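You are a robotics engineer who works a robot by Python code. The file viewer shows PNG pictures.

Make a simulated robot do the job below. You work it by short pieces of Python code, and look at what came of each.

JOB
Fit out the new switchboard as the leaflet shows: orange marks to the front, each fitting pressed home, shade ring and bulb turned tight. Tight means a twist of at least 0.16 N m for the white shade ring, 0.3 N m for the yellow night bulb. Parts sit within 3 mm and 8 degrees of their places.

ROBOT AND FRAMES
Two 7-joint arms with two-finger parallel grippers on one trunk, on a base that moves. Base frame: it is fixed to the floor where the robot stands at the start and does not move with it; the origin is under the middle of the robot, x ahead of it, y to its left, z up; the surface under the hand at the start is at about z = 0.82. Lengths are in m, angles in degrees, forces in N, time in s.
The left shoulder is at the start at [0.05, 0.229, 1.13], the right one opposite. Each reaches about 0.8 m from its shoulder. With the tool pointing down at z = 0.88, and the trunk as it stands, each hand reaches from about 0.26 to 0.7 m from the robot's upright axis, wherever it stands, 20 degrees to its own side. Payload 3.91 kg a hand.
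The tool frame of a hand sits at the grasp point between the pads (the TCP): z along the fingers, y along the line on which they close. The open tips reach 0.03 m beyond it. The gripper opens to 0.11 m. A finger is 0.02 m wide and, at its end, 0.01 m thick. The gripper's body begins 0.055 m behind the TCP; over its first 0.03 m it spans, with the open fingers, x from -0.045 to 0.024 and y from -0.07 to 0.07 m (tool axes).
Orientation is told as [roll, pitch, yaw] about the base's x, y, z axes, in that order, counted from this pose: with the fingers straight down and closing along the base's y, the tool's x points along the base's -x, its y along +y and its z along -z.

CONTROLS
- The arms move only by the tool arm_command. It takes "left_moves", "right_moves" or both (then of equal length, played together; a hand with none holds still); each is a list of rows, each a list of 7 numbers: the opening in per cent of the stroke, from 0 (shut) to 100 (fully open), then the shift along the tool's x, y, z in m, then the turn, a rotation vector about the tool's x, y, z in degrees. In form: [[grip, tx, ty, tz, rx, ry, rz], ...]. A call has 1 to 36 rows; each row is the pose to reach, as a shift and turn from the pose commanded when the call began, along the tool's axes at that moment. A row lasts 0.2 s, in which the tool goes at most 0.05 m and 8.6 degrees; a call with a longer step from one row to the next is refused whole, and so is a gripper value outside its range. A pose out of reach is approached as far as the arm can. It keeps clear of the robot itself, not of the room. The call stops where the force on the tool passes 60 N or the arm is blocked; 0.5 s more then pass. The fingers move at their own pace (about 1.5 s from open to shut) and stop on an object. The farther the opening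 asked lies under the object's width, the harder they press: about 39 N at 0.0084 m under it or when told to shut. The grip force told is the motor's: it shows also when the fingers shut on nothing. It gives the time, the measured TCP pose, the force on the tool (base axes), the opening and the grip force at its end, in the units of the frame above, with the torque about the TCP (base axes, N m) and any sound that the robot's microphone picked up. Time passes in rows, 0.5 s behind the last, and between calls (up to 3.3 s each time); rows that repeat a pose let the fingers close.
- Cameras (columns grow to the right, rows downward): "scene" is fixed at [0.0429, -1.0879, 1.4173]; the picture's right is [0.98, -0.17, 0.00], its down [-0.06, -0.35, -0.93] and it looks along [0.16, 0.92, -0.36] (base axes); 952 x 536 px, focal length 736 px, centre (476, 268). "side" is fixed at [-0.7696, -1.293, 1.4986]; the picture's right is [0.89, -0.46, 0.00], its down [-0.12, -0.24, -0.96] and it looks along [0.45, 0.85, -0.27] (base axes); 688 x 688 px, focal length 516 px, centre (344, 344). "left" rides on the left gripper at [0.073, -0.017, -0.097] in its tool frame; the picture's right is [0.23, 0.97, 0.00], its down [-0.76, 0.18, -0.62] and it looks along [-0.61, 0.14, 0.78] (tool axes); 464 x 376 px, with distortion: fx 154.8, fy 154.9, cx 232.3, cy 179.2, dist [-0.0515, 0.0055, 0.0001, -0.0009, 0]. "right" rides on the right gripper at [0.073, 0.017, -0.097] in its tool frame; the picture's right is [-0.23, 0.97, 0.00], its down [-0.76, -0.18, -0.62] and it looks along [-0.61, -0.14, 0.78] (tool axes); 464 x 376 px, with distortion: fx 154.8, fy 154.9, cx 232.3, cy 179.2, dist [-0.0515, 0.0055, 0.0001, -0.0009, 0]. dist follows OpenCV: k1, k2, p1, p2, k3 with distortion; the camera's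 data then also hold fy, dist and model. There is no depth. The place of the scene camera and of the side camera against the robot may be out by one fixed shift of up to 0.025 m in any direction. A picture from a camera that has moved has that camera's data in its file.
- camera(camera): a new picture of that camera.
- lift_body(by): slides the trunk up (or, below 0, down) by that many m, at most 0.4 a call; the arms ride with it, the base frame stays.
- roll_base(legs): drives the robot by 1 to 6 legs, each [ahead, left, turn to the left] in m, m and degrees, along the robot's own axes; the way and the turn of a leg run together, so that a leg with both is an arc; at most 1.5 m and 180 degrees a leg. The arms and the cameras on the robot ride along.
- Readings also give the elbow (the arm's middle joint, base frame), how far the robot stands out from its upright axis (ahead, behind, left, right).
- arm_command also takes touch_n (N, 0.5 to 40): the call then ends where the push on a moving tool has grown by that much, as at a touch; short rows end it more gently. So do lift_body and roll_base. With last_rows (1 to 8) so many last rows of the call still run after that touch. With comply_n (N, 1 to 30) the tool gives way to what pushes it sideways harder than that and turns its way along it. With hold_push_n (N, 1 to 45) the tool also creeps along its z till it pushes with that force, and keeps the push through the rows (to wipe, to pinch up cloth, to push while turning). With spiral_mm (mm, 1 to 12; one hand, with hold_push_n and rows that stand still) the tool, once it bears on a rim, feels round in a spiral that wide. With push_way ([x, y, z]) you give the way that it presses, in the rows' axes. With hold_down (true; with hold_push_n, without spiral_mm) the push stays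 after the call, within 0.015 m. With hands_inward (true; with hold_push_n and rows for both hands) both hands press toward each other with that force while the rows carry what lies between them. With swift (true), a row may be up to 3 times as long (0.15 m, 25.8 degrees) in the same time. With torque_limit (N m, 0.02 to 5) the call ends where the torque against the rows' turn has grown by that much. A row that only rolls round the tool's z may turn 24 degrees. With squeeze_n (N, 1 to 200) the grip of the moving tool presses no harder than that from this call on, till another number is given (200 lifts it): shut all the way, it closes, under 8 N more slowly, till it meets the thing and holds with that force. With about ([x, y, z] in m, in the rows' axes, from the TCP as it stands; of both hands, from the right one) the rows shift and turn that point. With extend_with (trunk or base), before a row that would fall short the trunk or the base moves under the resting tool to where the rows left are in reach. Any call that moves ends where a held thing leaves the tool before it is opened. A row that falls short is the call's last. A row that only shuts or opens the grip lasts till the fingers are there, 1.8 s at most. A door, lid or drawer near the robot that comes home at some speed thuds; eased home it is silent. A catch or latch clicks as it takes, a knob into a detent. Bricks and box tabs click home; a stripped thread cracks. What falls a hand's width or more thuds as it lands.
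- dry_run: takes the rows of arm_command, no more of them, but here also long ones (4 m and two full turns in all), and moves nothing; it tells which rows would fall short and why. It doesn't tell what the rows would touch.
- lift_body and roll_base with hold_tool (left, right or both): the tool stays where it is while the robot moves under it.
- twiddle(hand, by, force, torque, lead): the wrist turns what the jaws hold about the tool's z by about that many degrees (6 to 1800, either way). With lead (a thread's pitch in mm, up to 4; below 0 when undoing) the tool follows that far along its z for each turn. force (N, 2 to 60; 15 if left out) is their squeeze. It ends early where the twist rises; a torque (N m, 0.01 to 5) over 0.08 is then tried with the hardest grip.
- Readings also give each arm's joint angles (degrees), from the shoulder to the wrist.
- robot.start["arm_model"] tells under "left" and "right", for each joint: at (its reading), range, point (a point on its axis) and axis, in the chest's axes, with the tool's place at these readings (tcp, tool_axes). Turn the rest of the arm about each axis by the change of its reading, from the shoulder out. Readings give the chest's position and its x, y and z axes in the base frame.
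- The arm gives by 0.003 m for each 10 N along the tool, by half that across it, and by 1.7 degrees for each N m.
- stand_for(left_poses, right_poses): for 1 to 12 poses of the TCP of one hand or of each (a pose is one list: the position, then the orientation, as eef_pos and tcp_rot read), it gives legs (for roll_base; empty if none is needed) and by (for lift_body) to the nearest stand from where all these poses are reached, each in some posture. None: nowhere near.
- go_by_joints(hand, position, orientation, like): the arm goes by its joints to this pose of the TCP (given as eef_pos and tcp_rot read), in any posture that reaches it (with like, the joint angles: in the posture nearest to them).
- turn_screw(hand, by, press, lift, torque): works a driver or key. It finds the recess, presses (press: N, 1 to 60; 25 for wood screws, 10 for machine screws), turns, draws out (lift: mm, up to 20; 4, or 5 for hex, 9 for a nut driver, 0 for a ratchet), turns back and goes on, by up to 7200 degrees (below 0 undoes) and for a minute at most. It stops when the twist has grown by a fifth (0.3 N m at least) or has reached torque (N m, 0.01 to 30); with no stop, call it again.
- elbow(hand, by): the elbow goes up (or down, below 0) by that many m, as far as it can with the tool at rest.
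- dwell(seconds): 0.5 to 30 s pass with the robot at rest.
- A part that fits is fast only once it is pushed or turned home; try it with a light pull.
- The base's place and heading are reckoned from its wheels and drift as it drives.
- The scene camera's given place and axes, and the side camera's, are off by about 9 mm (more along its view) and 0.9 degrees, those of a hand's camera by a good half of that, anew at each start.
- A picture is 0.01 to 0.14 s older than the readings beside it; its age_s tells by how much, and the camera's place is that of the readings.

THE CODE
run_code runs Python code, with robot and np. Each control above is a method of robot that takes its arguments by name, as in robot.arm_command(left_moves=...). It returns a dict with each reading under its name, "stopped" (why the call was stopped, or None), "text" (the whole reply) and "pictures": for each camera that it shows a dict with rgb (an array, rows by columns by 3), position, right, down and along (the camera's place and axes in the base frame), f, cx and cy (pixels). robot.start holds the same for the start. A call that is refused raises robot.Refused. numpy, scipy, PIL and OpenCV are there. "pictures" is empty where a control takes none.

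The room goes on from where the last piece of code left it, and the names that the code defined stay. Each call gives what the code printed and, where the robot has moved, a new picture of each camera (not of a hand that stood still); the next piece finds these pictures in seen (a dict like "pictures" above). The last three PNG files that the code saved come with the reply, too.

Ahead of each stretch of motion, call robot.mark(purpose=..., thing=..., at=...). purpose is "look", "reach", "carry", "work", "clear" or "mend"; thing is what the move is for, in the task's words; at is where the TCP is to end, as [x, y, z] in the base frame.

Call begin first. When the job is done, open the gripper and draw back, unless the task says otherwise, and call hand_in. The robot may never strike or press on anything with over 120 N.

Request:
begin()

```text
The code runs in /workdir/runs/start0.
t: 0.0
left_eef_pos: [0.3285, 0.2563, 1.1463]
left_tcp_rot: [0.0, 0.1, 0.0]
left_force: [0.2, -0.1, 1.2]
left_ft_torque: [0.02, 0.01, 0.02]
left_gripper_width: 0.1104
left_grip_force: 0.0
left_joint angles: [-10.4, 130.6, 36.5, 118.2, -45.1, 87.7, -135.5]
left_elbow: [0.1036, 0.4558, 1.3359]
right_eef_pos: [0.4106, -0.0732, 1.1473]
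right_tcp_rot: [0.1, 0.0, -0.1]
right_force: [-0.7, 0.4, -1.0]
right_ft_torque: [0.01, -0.01, 0.05]
right_gripper_width: 0.1102
right_grip_force: 0.0
right_joint angles: [107.6, 24.2, -74.0, 94.6, -70.9, 110.9, -103.7]
right_elbow: [0.3256, -0.341, 1.2216]
trunk travel left (down, up): [-0.35, 0.153]
robot x, y, heading: [-0.0007, -0.0011, 0.2]
stands out: [0.455, 0.295, 0.531, 0.404]
chest position: [-0.0, 0.0006, 1.1284]
chest axes: [[1.0, 0.0, 0.0], [0.0, 1.0, 0.0], [0.0, 0.0, 1.0]]
at 0 s; pictures: scene, right, left, side
```

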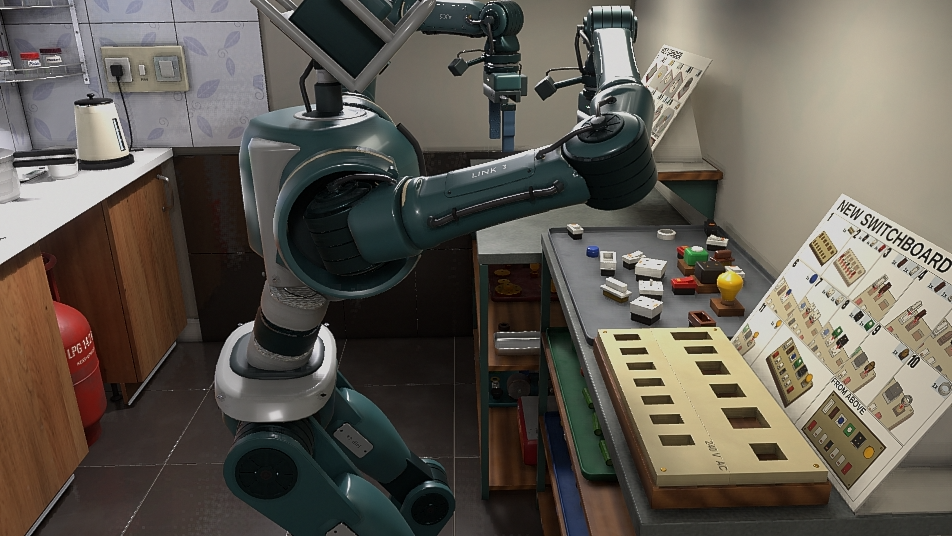

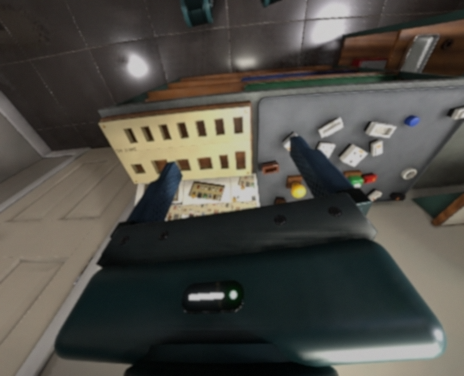

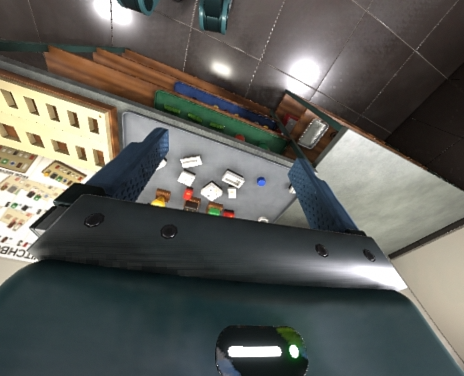

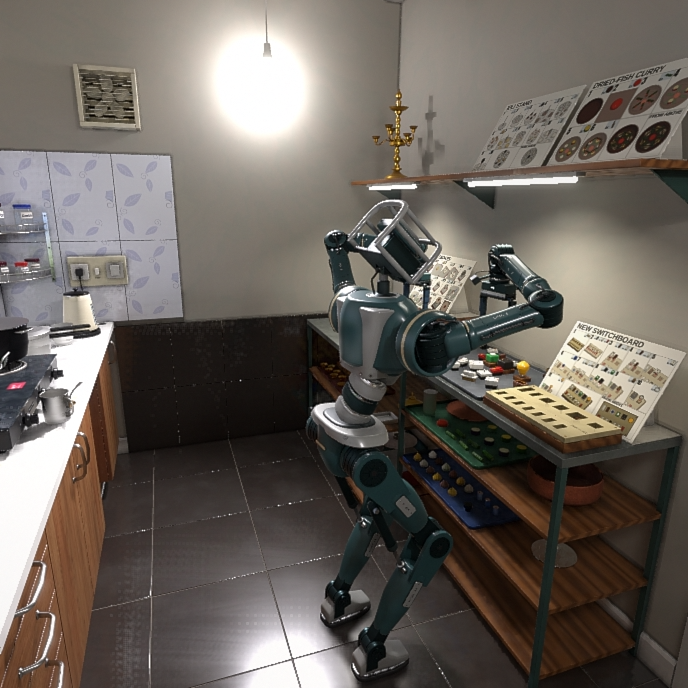

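```python
from PIL import Image
import numpy as np, cv2
print(robot.start.keys())
P=robot.start['pictures']
for k,v in P.items():
    print(k,{a:(b if a!='rgb' else b.shape) for a,b in v.items()})
def crop(p,box,s,name):
    im=Image.fromarray(p['rgb'] if isinstance(p,dict) else p).crop(box)
    im=im.resize((int(im.width*s),int(im.height*s)),Image.LANCZOS); im.save(name); return im
crop(P['scene'],(720,180,952,520),4,'a.png')
crop(P['scene'],(540,200,780,350),5,'b.png')
crop(P['side'],(440,300,688,460),5,'c.png')
print(robot.start['arm_model'])
```

```text
dict_keys(['stopped', 'text', 't', 'left_eef_pos', 'left_tcp_rot', 'left_force', 'left_ft_torque', 'left_gripper_width', 'left_grip_force', 'left_joint angles', 'left_elbow', 'right_eef_pos', 'right_tcp_rot', 'right_force', 'right_ft_torque', 'right_gripper_width', 'right_grip_force', 'right_joint angles', 'right_elbow', 'trunk travel left (down, up)', 'robot x, y, heading', 'stands out', 'chest position', 'chest axes', 'pictures', 'arm_model'])
scene {'position': array([ 0.0429, -1.0879,  1.4173]), 'right': array([ 0.9847, -0.1744,  0.    ]), 'down': array([-0.0621, -0.3509, -0.9344]), 'along': array([ 0.1629,  0.92  , -0.3563]), 'f': 736.3, 'cx': 476.0, 'cy': 268.0, 'age_s': 0.039, 'rgb': (536, 952, 3)}
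right {'position': array([ 0.3362, -0.0576,  1.2442]), 'right': array([0.2281, 0.9736, 0.0022]), 'down': array([ 0.7603, -0.1794,  0.6242]), 'along': array([ 0.6083, -0.1406, -0.7812]), 'f': 154.8, 'cx': 232.3, 'cy': 179.2, 'fy': 154.9, 'dist': array([-0.0515,  0.0055,  0.0001, -0.0009,  0.    ]), 'model': 'radial', 'age_s': 0.039, 'rgb': (376, 464, 3)}
left {'position': array([0.2551, 0.2382, 1.2429]), 'right': array([-0.2267,  0.9739,  0.0012]), 'down': array([0.7617, 0.1765, 0.6234]), 'along': array([ 0.6069,  0.1422, -0.7819]), 'f': 154.8, 'cx': 232.3, 'cy': 179.2, 'fy': 154.9, 'dist': array([-0.0515,  0.0055,  0.0001, -0.0009,  0.    ]), 'model': 'radial', 'age_s': 0.02, 'rgb': (376, 464, 3)}
side {'position': array([-0.7696, -1.293 ,  1.4986]), 'right': array([ 0.8867, -0.4623,  0.    ]), 'down': array([-0.1227, -0.2354, -0.9641]), 'along': array([ 0.4457,  0.8549, -0.2655]), 'f': 516.2, 'cx': 344.0, 'cy': 344.0, 'age_s': 0.051, 'rgb': (688, 688, 3)}
{'left': {'at': [-10.44, 130.64, 36.48, 118.2, -45.11, 87.7, -135.54], 'range': [[-66.0, 170.0], [-23.0, 147.0], [-147.0, 147.0], [2.0, 144.0], [-164.0, 164.0], [-115.0, 115.0], [-172.0, 172.0]], 'point': [[0.05, 0.1646, 0.0], [0.05, 0.229, 0.0], [0.061, 0.2996, 0.0596], [0.1041, 0.4565, 0.2045], [0.1828, 0.399, 0.2148], [0.3283, 0.2563, 0.2066], [0.3283, 0.2563, 0.1516]], 'axis': [[0.0, -1.0, 0.0], [0.9834, 0.0, -0.1813], [-0.1181, -0.7588, -0.6405], [0.4741, 0.5237, -0.7078], [-0.7132, 0.6998, 0.0401], [0.7004, 0.7138, 0.0], [-0.0001, 0.0, 1.0]], 'slides': [False, False, False, False, False, False, False], 'tcp': [0.3284, 0.2563, 0.0166], 'tool_axes': [[-1.0, 0.0, -0.0001], [0.0, 1.0, 0.0], [0.0001, 0.0, -1.0]]}, 'right': {'at': [107.59, 24.22, -74.0, 94.61, -70.93, 110.9, -103.67], 'range': [[-66.0, 170.0], [-23.0,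 147.0], [-147.0, 147.0], [2.0, 144.0], [-164.0, 164.0], [-115.0, 115.0], [-172.0, 172.0]], 'point': [[0.05, -0.1646, 0.0], [0.05, -0.229, 0.0], [0.1308, -0.2672, 0.0256], [0.3253, -0.3387, 0.0931], [0.3644, -0.2584, 0.1336], [0.4097, -0.0734, 0.2068], [0.4097, -0.0733, 0.1518]], 'axis': [[0.0, -1.0, 0.0], [0.3023, 0.0, -0.9532], [0.8693, -0.4103, 0.2757], [-0.3983, -0.2513, 0.8821], [0.2219, 0.9068, 0.3585], [-0.9713, 0.2378, -0.0004], [0.0009, 0.0018, -1.0]], 'slides': [False, False, False, False, False, False, False], 'tcp': [0.4099, -0.0731, 0.0168], 'tool_axes': [[-1.0, 0.0015, -0.0009], [0.0015, 1.0, 0.0018], [0.0009, 0.0018, -1.0]]}}
at 0 s; pictures: a.png, b.png, c.png
```

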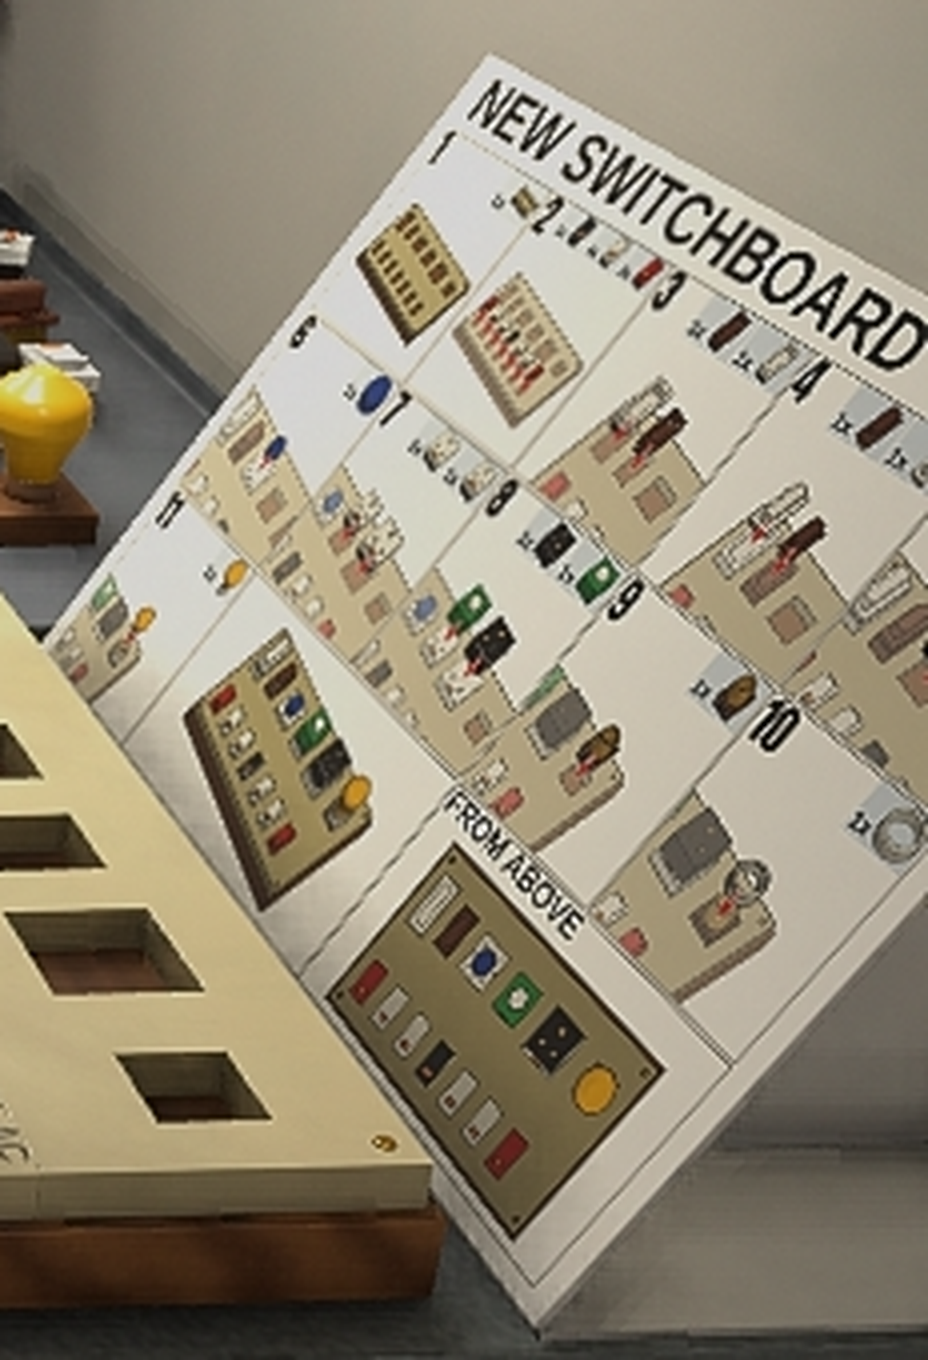

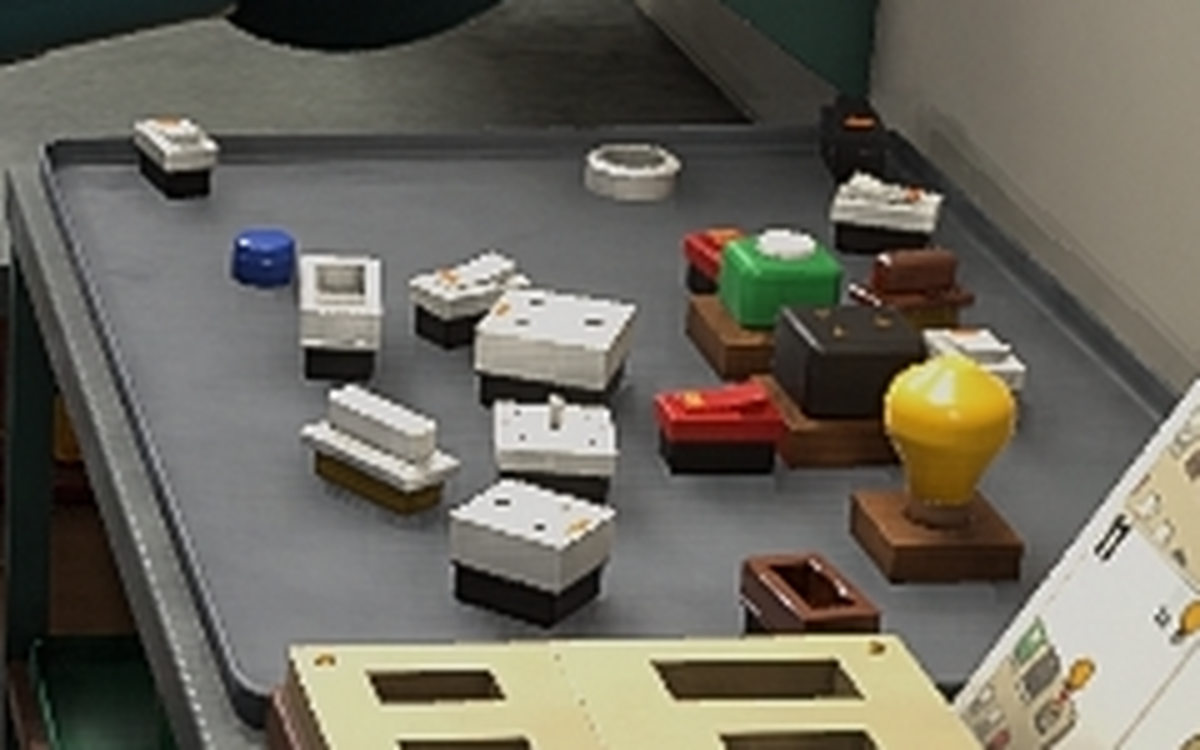

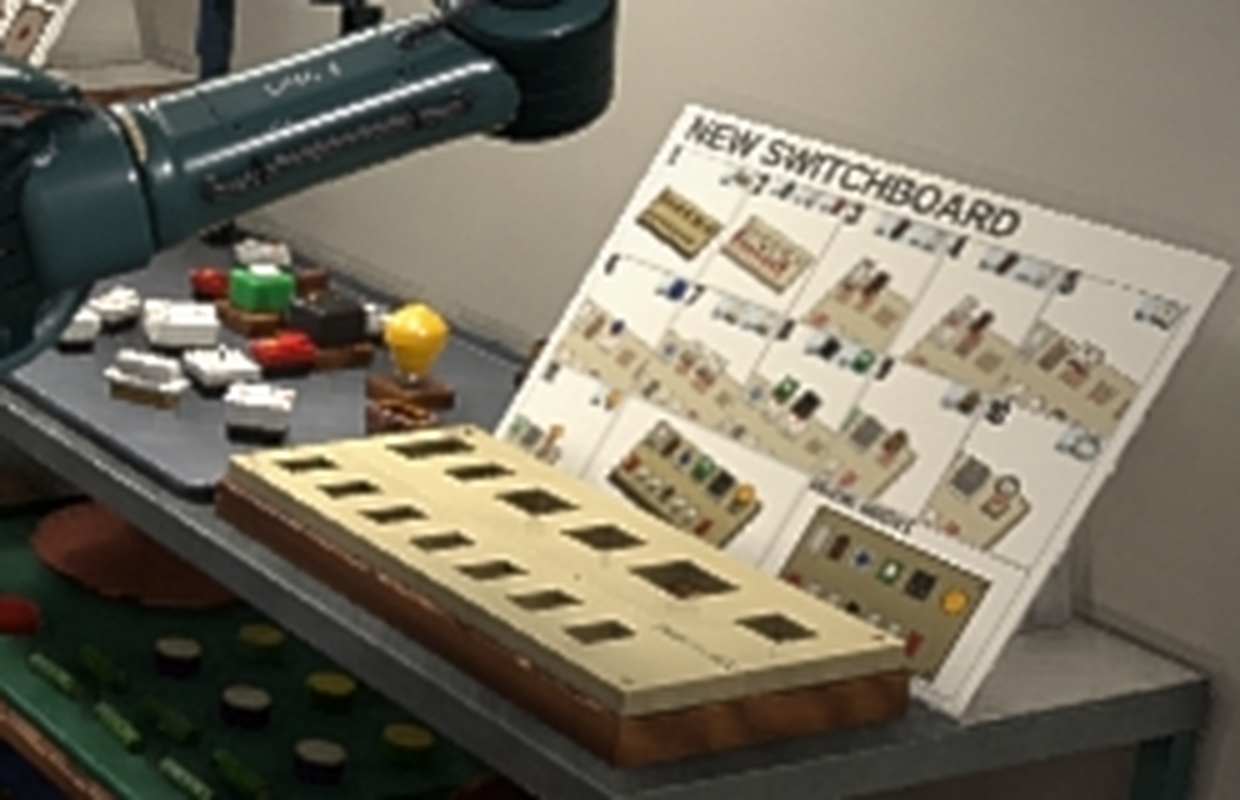

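```python
def avg(cam,n=8):
    ims=[]
    for i in range(n):
        r=robot.camera(camera=cam); p=r['pictures'][cam]; ims.append(p['rgb'].astype(np.float32))
    q=dict(p); q['rgb']=np.clip(np.mean(ims,0)+.5,0,255).astype(np.uint8); q['f32']=np.mean(ims,0); q['sd']=np.std(ims,0).mean()
    return q
S0=avg('scene',10); D0=avg('side',10); R0=avg('right',10); L0=avg('left',10)
print(S0['sd'],D0['sd'],R0['sd'],L0['sd'])
print(robot.camera(camera='scene')['text'])
crop(S0,(720,180,952,520),4,'a.png')
crop(R0,(90,60,464,260),4,'b.png')
crop(L0,(0,60,330,270),4,'c.png')
```

```text
0.70549107 0.69798267 3.3628118 4.6749716
taken
at 0 s; pictures: a.png, b.png, c.png
```

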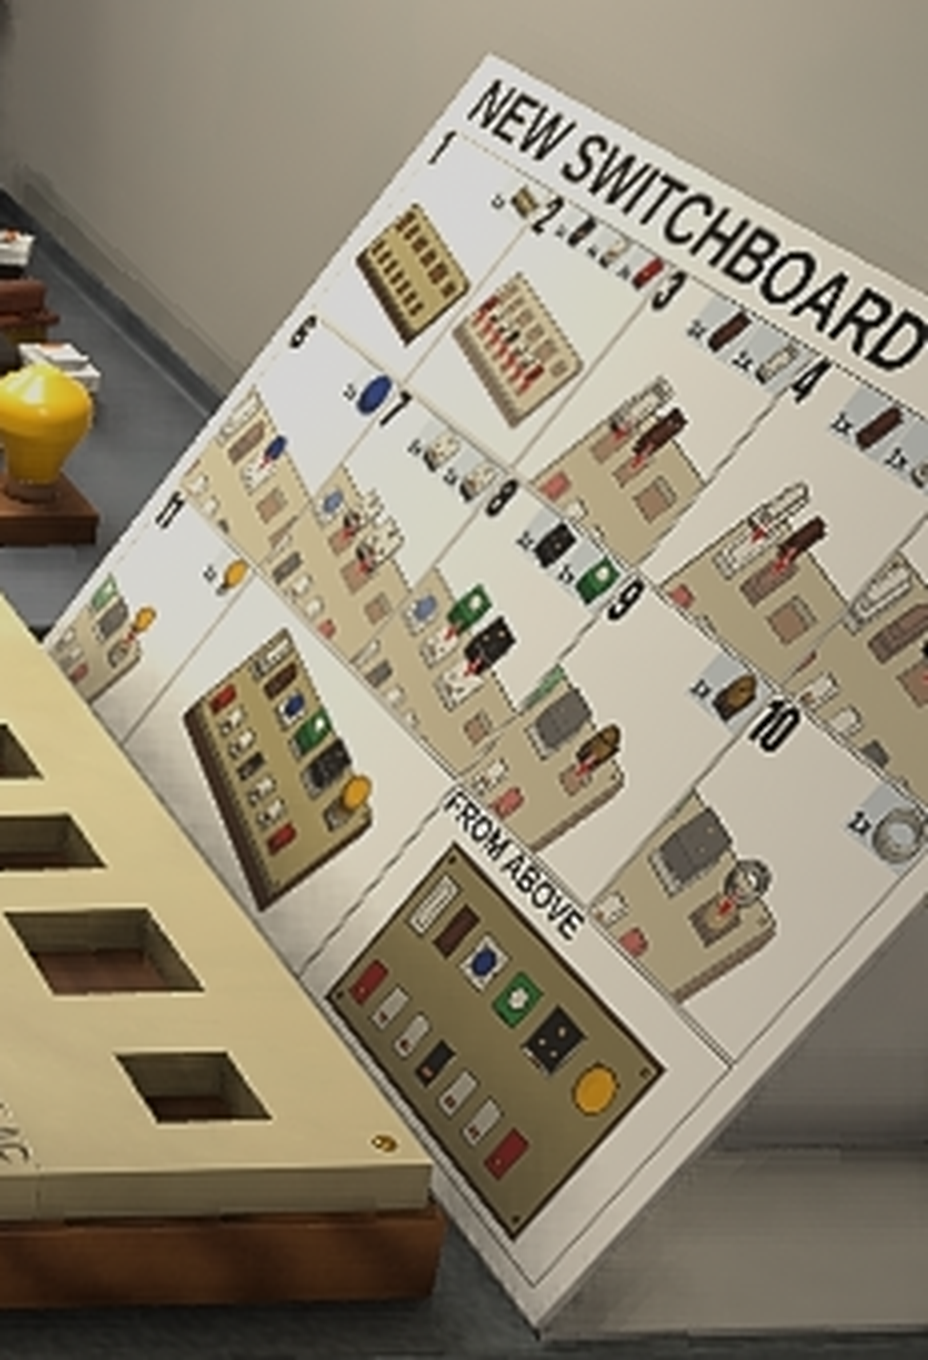

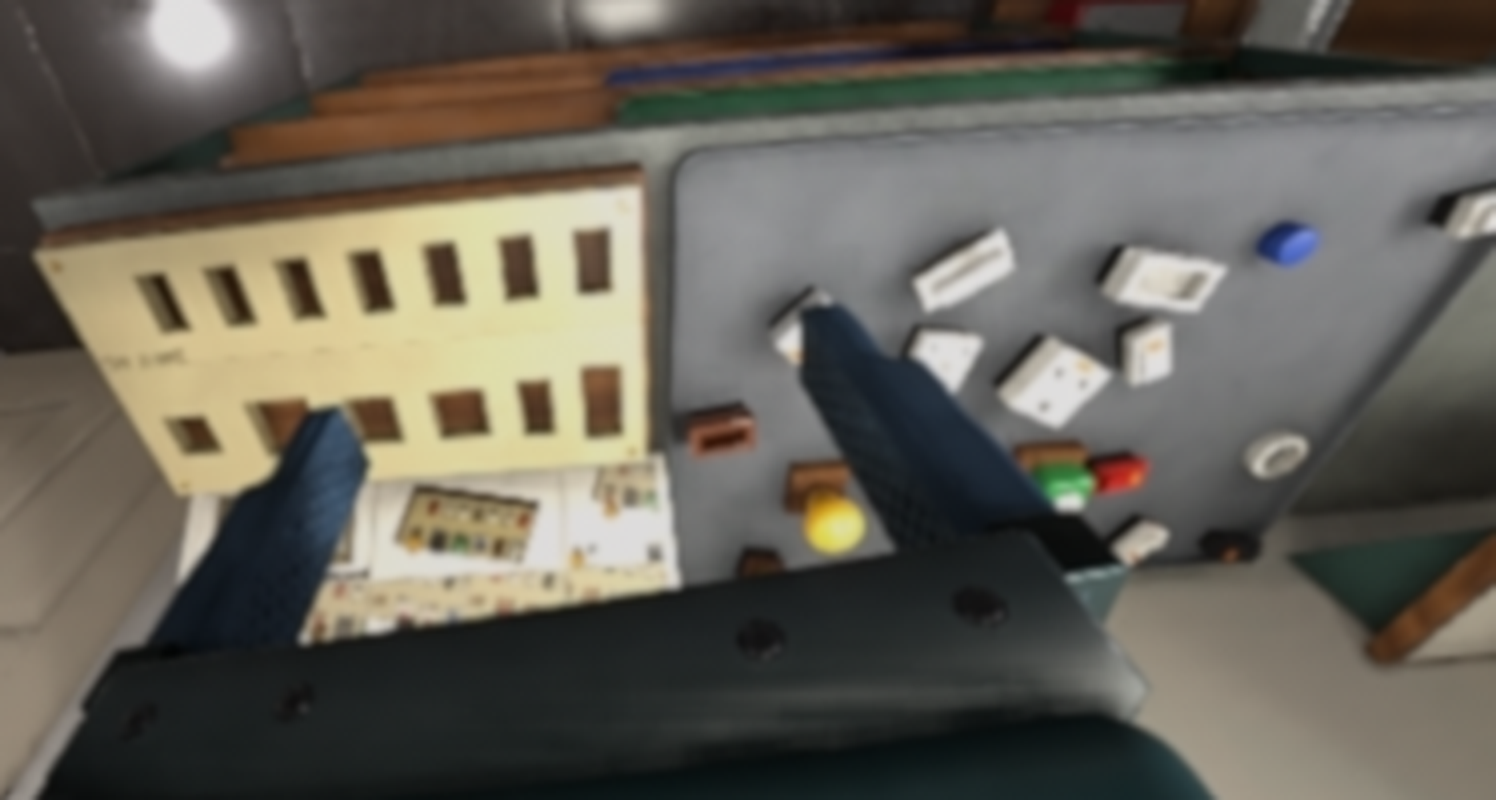

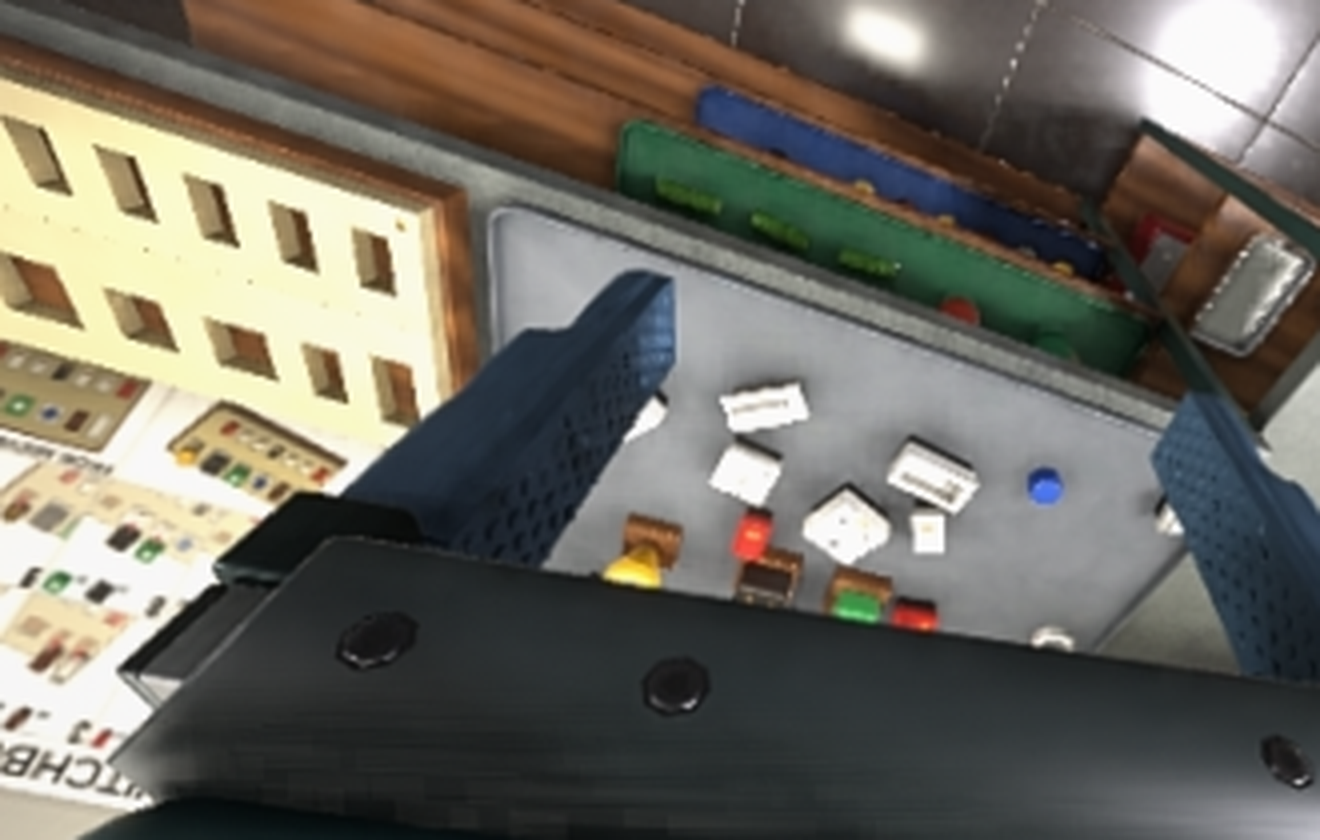

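```python
from scipy.spatial.transform import Rotation as Rot
from scipy.optimize import least_squares
def camR(p): 
    M=np.array([p['right'],p['down'],p['along']],float)
    u,s,vt=np.linalg.svd(M); return u@vt   # rows: cam axes in base
def proj(p,X):
    X=np.asarray(X,float); c=(X-np.asarray(p['position']))@camR(p).T
    x=c[...,0]/c[...,2]; y=c[...,1]/c[...,2]
    if 'dist' in p:
        k1,k2,p1,p2,k3=p['dist']; r2=x*x+y*y
        d=1+k1*r2+k2*r2*r2+k3*r2**3
        x,y=x*d+2*p1*x*y+p2*(r2+2*x*x), y*d+p1*(r2+2*y*y)+2*p2*x*y
    return np.stack([p['f']*x+p['cx'],p.get('fy',p['f'])*y+p['cy']],-1)
def ray(p,uv):
    uv=np.asarray(uv,float)
    xd=(uv[...,0]-p['cx'])/p['f']; yd=(uv[...,1]-p['cy'])/p.get('fy',p['f'])
    x,y=xd.copy(),yd.copy()
    if 'dist' in p:
        k1,k2,p1,p2,k3=p['dist']
        for i in range(40):
            r2=x*x+y*y; d=1+k1*r2+k2*r2*r2+k3*r2**3
            x,y=(xd-(2*p1*x*y+p2*(r2+2*x*x)))/d,(yd-(p1*(r2+2*y*y)+2*p2*x*y))/d
    v=np.stack([x,y,np.ones_like(x)],-1)@camR(p)
    return v/np.linalg.norm(v,axis=-1,keepdims=True)
def onz(p,uv,z):
    v=ray(p,uv); o=np.asarray(p['position']); t=(z-o[2])/v[...,2]
    return o+v*t[...,None]
def tri(pairs):
    A=np.zeros((3,3)); b=np.zeros(3)
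    for p,uv in pairs:
        v=ray(p,uv); M=np.eye(3)-np.outer(v,v); A+=M; b+=M@np.asarray(p['position'])
    X=np.linalg.solve(A,b)
    return X,[np.round(proj(p,X)-uv,1) for p,uv in pairs]
def ortho(p,z,xr,yr,res=0.0005,name=None,grid=0.02,gain=1.0,gamma=1.0):
    # up = +x, left=+y (as the robot sees it)
    xs=np.arange(xr[1],xr[0],-res); ys=np.arange(yr[1],yr[0],-res)
    X,Y=np.meshgrid(xs,ys,indexing='ij'); W=np.stack([X,Y,np.full_like(X,z)],-1)
    uv=proj(p,W).astype(np.float32)
    src=p.get('f32',p['rgb']).astype(np.float32)
    im=cv2.remap(src,uv[...,0],uv[...,1],cv2.INTER_CUBIC)
    im=np.clip(255*(np.clip(im*gain,0,255)/255)**gamma,0,255).astype(np.uint8).copy()
    if grid:
        for x in np.arange(np.ceil(xr[0]/grid)*grid,xr[1],grid):
            r=int(round((xr[1]-x)/res)); cv2.line(im,(0,r),(8,r),(0,255,255),1); cv2.putText(im,'%.3f'%x,(10,r+4),0,0.4,(0,255,255),1)
            for y in np.arange(np.ceil(yr[0]/grid)*grid,yr[1],grid):
                c=int(round((yr[1]-y)/res)); cv2.circle(im,(c,r),1,(0,255,255),-1)
        for y in np.arange(np.ceil(yr[0]/grid)*grid,yr[1],grid):
            c=int(round((yr[1]-y)/res)); cv2.line(im,(c,0),(c,8),(0,255,255),1); cv2.putText(im,'%.2f'%y if grid>=0.01 else '%.3f'%y,(c-16,22),0,0.4,(0,255,255),1)
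    if name: Image.fromarray(im).save(name)
    return im
# board corners in scene
crop(S0,(580,310,850,520),5,'a.png')
# rough triangulation
print(tri([(S0,(598.5,329.5)),(R0,(249.5,106.3)),(L0,(107,112))]))
print(tri([(S0,(719,327.5)),(R0,(252,174.8))]))
print(tri([(S0,(827,470)),(R0,(135,184)),(D0,(621,429))]))
print(tri([(S0,(592.5,250)),(R0,(412.5,120.5)),(L0,(261.3,181.5))]))
print(tri([(S0,(730,282)),(R0,(298.5,190.5)),(D0,(523,367))]))
```

```text
(array([ 0.42653303, -0.03356142,  0.87716661]), [array([-6. ,  5.2]), array([ 2.3, -1.6]), array([-3.2,  5.8])])
(array([ 0.62720631, -0.06423317,  0.88224236]), [array([-5. ,  3.2]), array([0.1, 3.2])])
(array([ 0.58063328, -0.4387997 ,  0.86916449]), [array([-2.7,  8. ]), array([0.3, 1.4]), array([-0.7, -2.3])])
(array([0.56174897, 0.40003246, 0.85198776]), [array([-4.6,  6.4]), array([5.9, 0.3]), array([-2.7,  3.2])])
(array([0.71775853, 0.07164803, 0.89255508]), [array([-4.4,  8.4]), array([0.2, 3.6]), array([-0.6, -2.1])])
at 0 s; pictures: a.png
```

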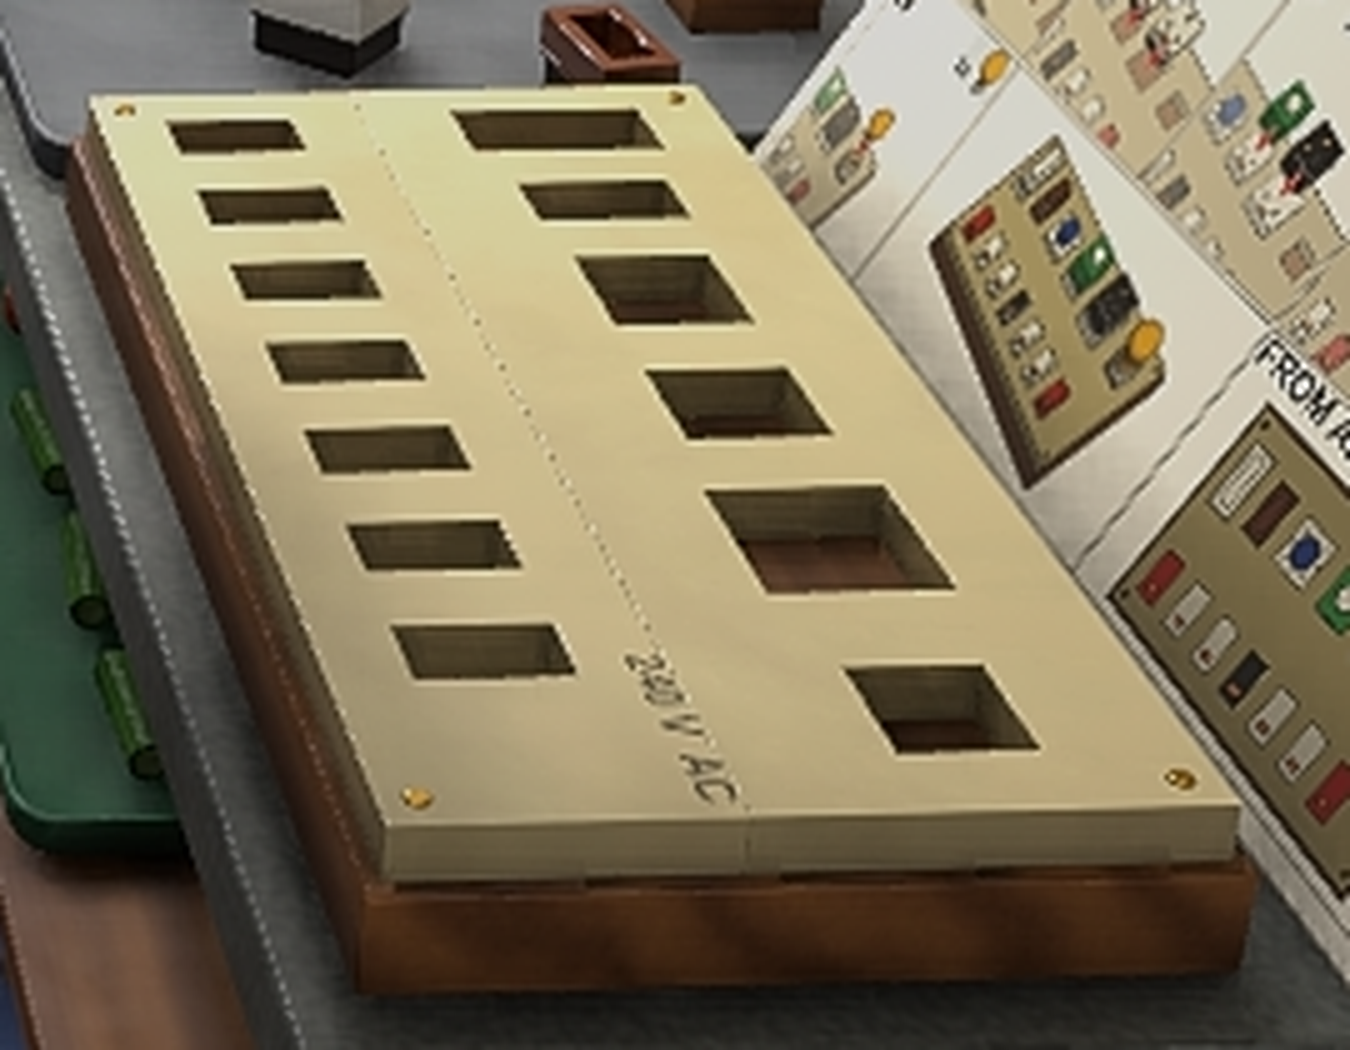

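```python
src=np.float32([(455,133),(735,1065),(535,1285),(452,785),(300,975),(535,200),(650,280)])/4+[720,180]-0.375
dst=np.float32([(0,0),(5,2),(5,3),(3,2),(3,3),(1,0),(2,0)])*[300,320]+[30,120]
H,_=cv2.findHomography(np.float32(src),np.float32(dst))
w=cv2.warpPerspective(S0['rgb'],H,(1600,1150),flags=cv2.INTER_LANCZOS4)
Image.fromarray(w).save('a.png')
crop(S0,(780,380,900,500),10,'b.png')
crop(S0,(780,230,952,420),7,'c.png')
```

```text
at 0 s; pictures: a.png, b.png, c.png
```

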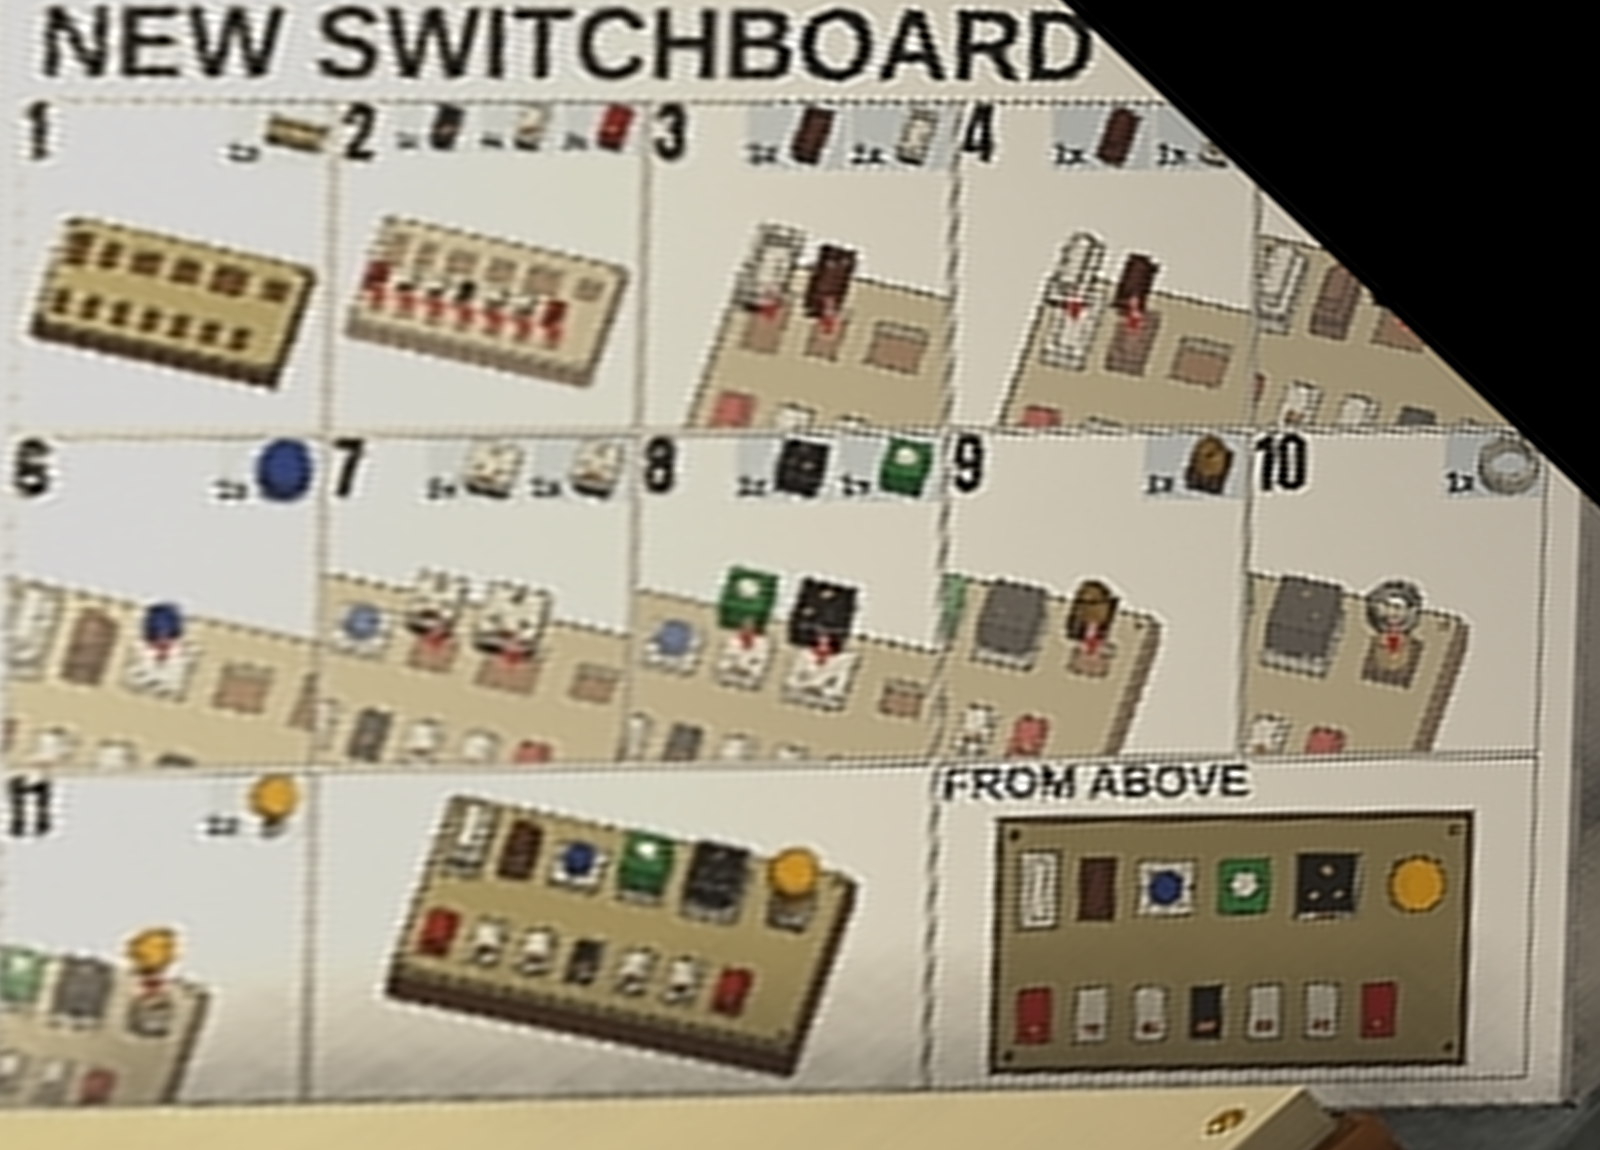

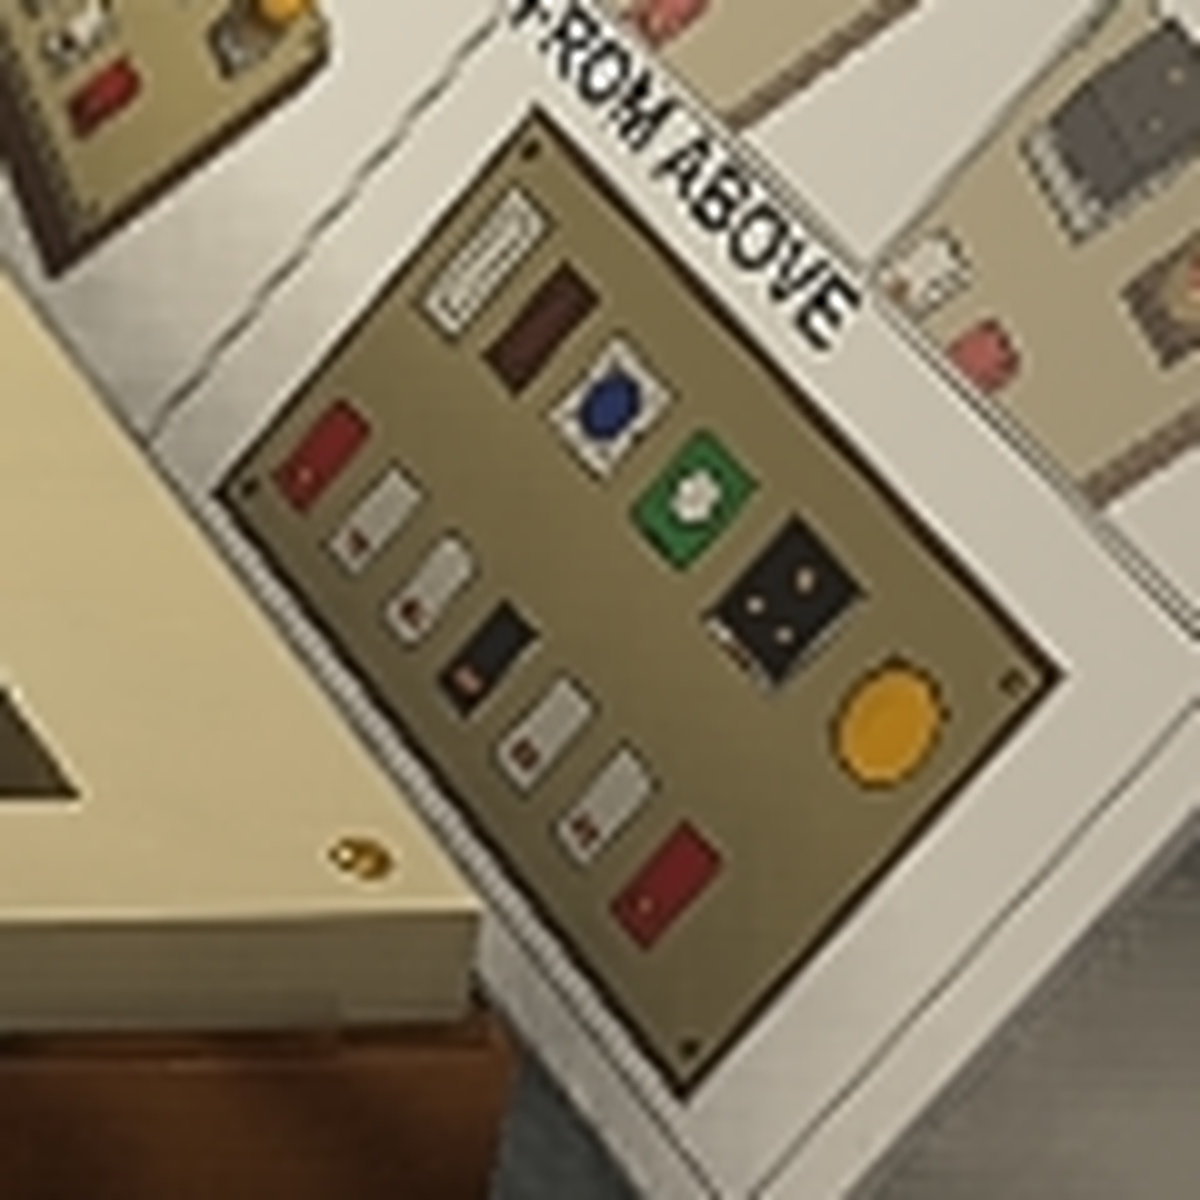

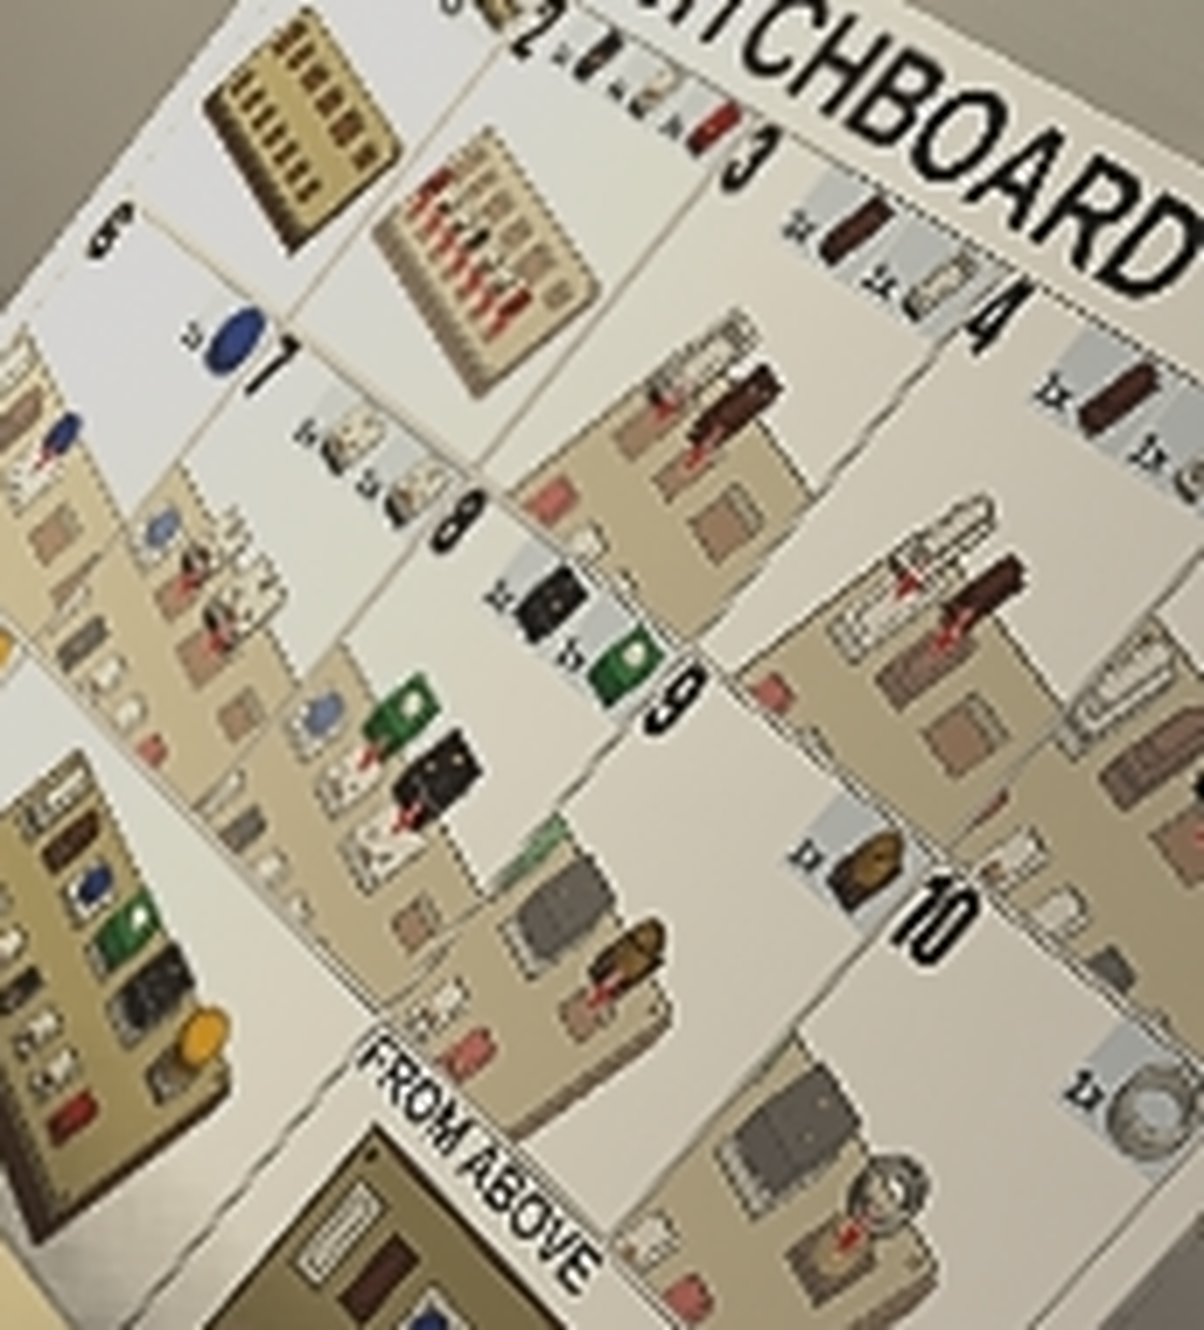

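```python
def c2p(pts,org,s): return (np.array(pts,float)+0.5)/s-0.5+np.array(org)
quads={'B':[(90,97),(697,85),(1240,805),(385,823)],
'F1':[(166,121),(293,119),(306,150),(177,153)],
'F2':[(195,189),(328,187),(343,221),(208,224)],
'F3':[(229,264),(366,260),(383,298),(243,301)],
'F4':[(265,342),(409,339),(427,379),(281,384)],
'F5':[(303,430),(453,425),(473,469),(322,474)],
'F6':[(346,523),(502,519),(524,568),(366,572)],
'F7':[(391,625),(554,622),(578,675),(413,680)],
'R1':[(451,112),(641,108),(666,148),(473,151)],
'R2':[(518,183),(669,180),(692,217),(540,220)],
'R3':[(574,256),(713,254),(755,322),(611,325)],
'R4':[(644,370),(790,367),(833,435),(684,439)],
'R5':[(703,490),(890,485),(957,588),(765,594)],
'R6':[(843,667),(988,664),(1041,749),(894,754)]}
quads={k:c2p(v,(580,310),5) for k,v in quads.items()}
def corr_world(p,d):
    q=dict(p); R=Rot.from_rotvec(d[3:]).as_matrix()
    q['position']=np.asarray(p['position'])+d[:3]
    for k in('right','down','along'): q[k]=R@np.asarray(p[k])
    return q
names=list(quads)
def rect(c):  # cx,cy,lx,ly -> corners (-x,+y),(+x,+y),(+x,-y),(-x,-y)
    return np.array([[c[0]-c[2]/2,c[1]+c[3]/2],[c[0]+c[2]/2,c[1]+c[3]/2],[c[0]+c[2]/2,c[1]-c[3]/2],[c[0]-c[2]/2,c[1]-c[3]/2]])
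Z=0.865
x0=[0,0,0]
for k in names:
    W=onz(S0,quads[k],Z); x0+=[W[:,0].mean(),W[:,1].mean(),np.ptp(W[:,0]),np.ptp(W[:,1])]
def res(x):
    q=corr_world(S0,np.r_[0,0,0,x[:3]]); r=[]
    for i,k in enumerate(names):
        W=np.c_[rect(x[3+4*i:7+4*i]),np.full(4,Z)]
        r.append((proj(q,W)-quads[k]).ravel())
    return np.concatenate(r)
s=least_squares(res,x0); print(np.degrees(s.x[:3]),np.std(s.fun))
for i,k in enumerate(names): print(k,np.round(s.x[3+4*i:7+4*i]*1000,1))
fit0=s.x
ortho(R0,0.865,(0.36,0.72),(-0.5,0.05),0.0005,'a.png',gamma=1.5)
ortho(L0,0.865,(0.36,0.72),(-0.5,0.05),0.0005,'b.png',gamma=1.5)
ortho(D0,0.865,(0.36,0.72),(-0.5,0.05),0.0005,'c.png',gamma=1.5)
```

```text
[-0.74584088  0.59661503  8.58528844] 0.20514697004344873
B [ 372.8 -178.3  204.9  387.8]
F1 [312.2 -15.2  42.1  21.8]
F2 [312.2 -63.3  42.5  22.4]
F3 [ 312.5 -111.7   42.2   22.6]
F4 [ 313.2 -159.2   42.5   22.7]
F5 [ 313.2 -207.3   42.2   22.7]
F6 [ 313.5 -255.3   42.2   23. ]
F7 [ 313.4 -303.1   42.1   23. ]
R1 [418.3 -15.4  63.2  27.8]
R2 [418.7 -64.3  48.2  24.2]
R3 [ 418.7 -121.1   42.9   40.3]
R4 [ 418.8 -186.5   42.3   36.5]
R5 [ 419.2 -256.    51.    48.9]
R6 [ 419.7 -331.6   36.6   34.7]
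at 0 s; pictures: a.png, b.png, c.png
```

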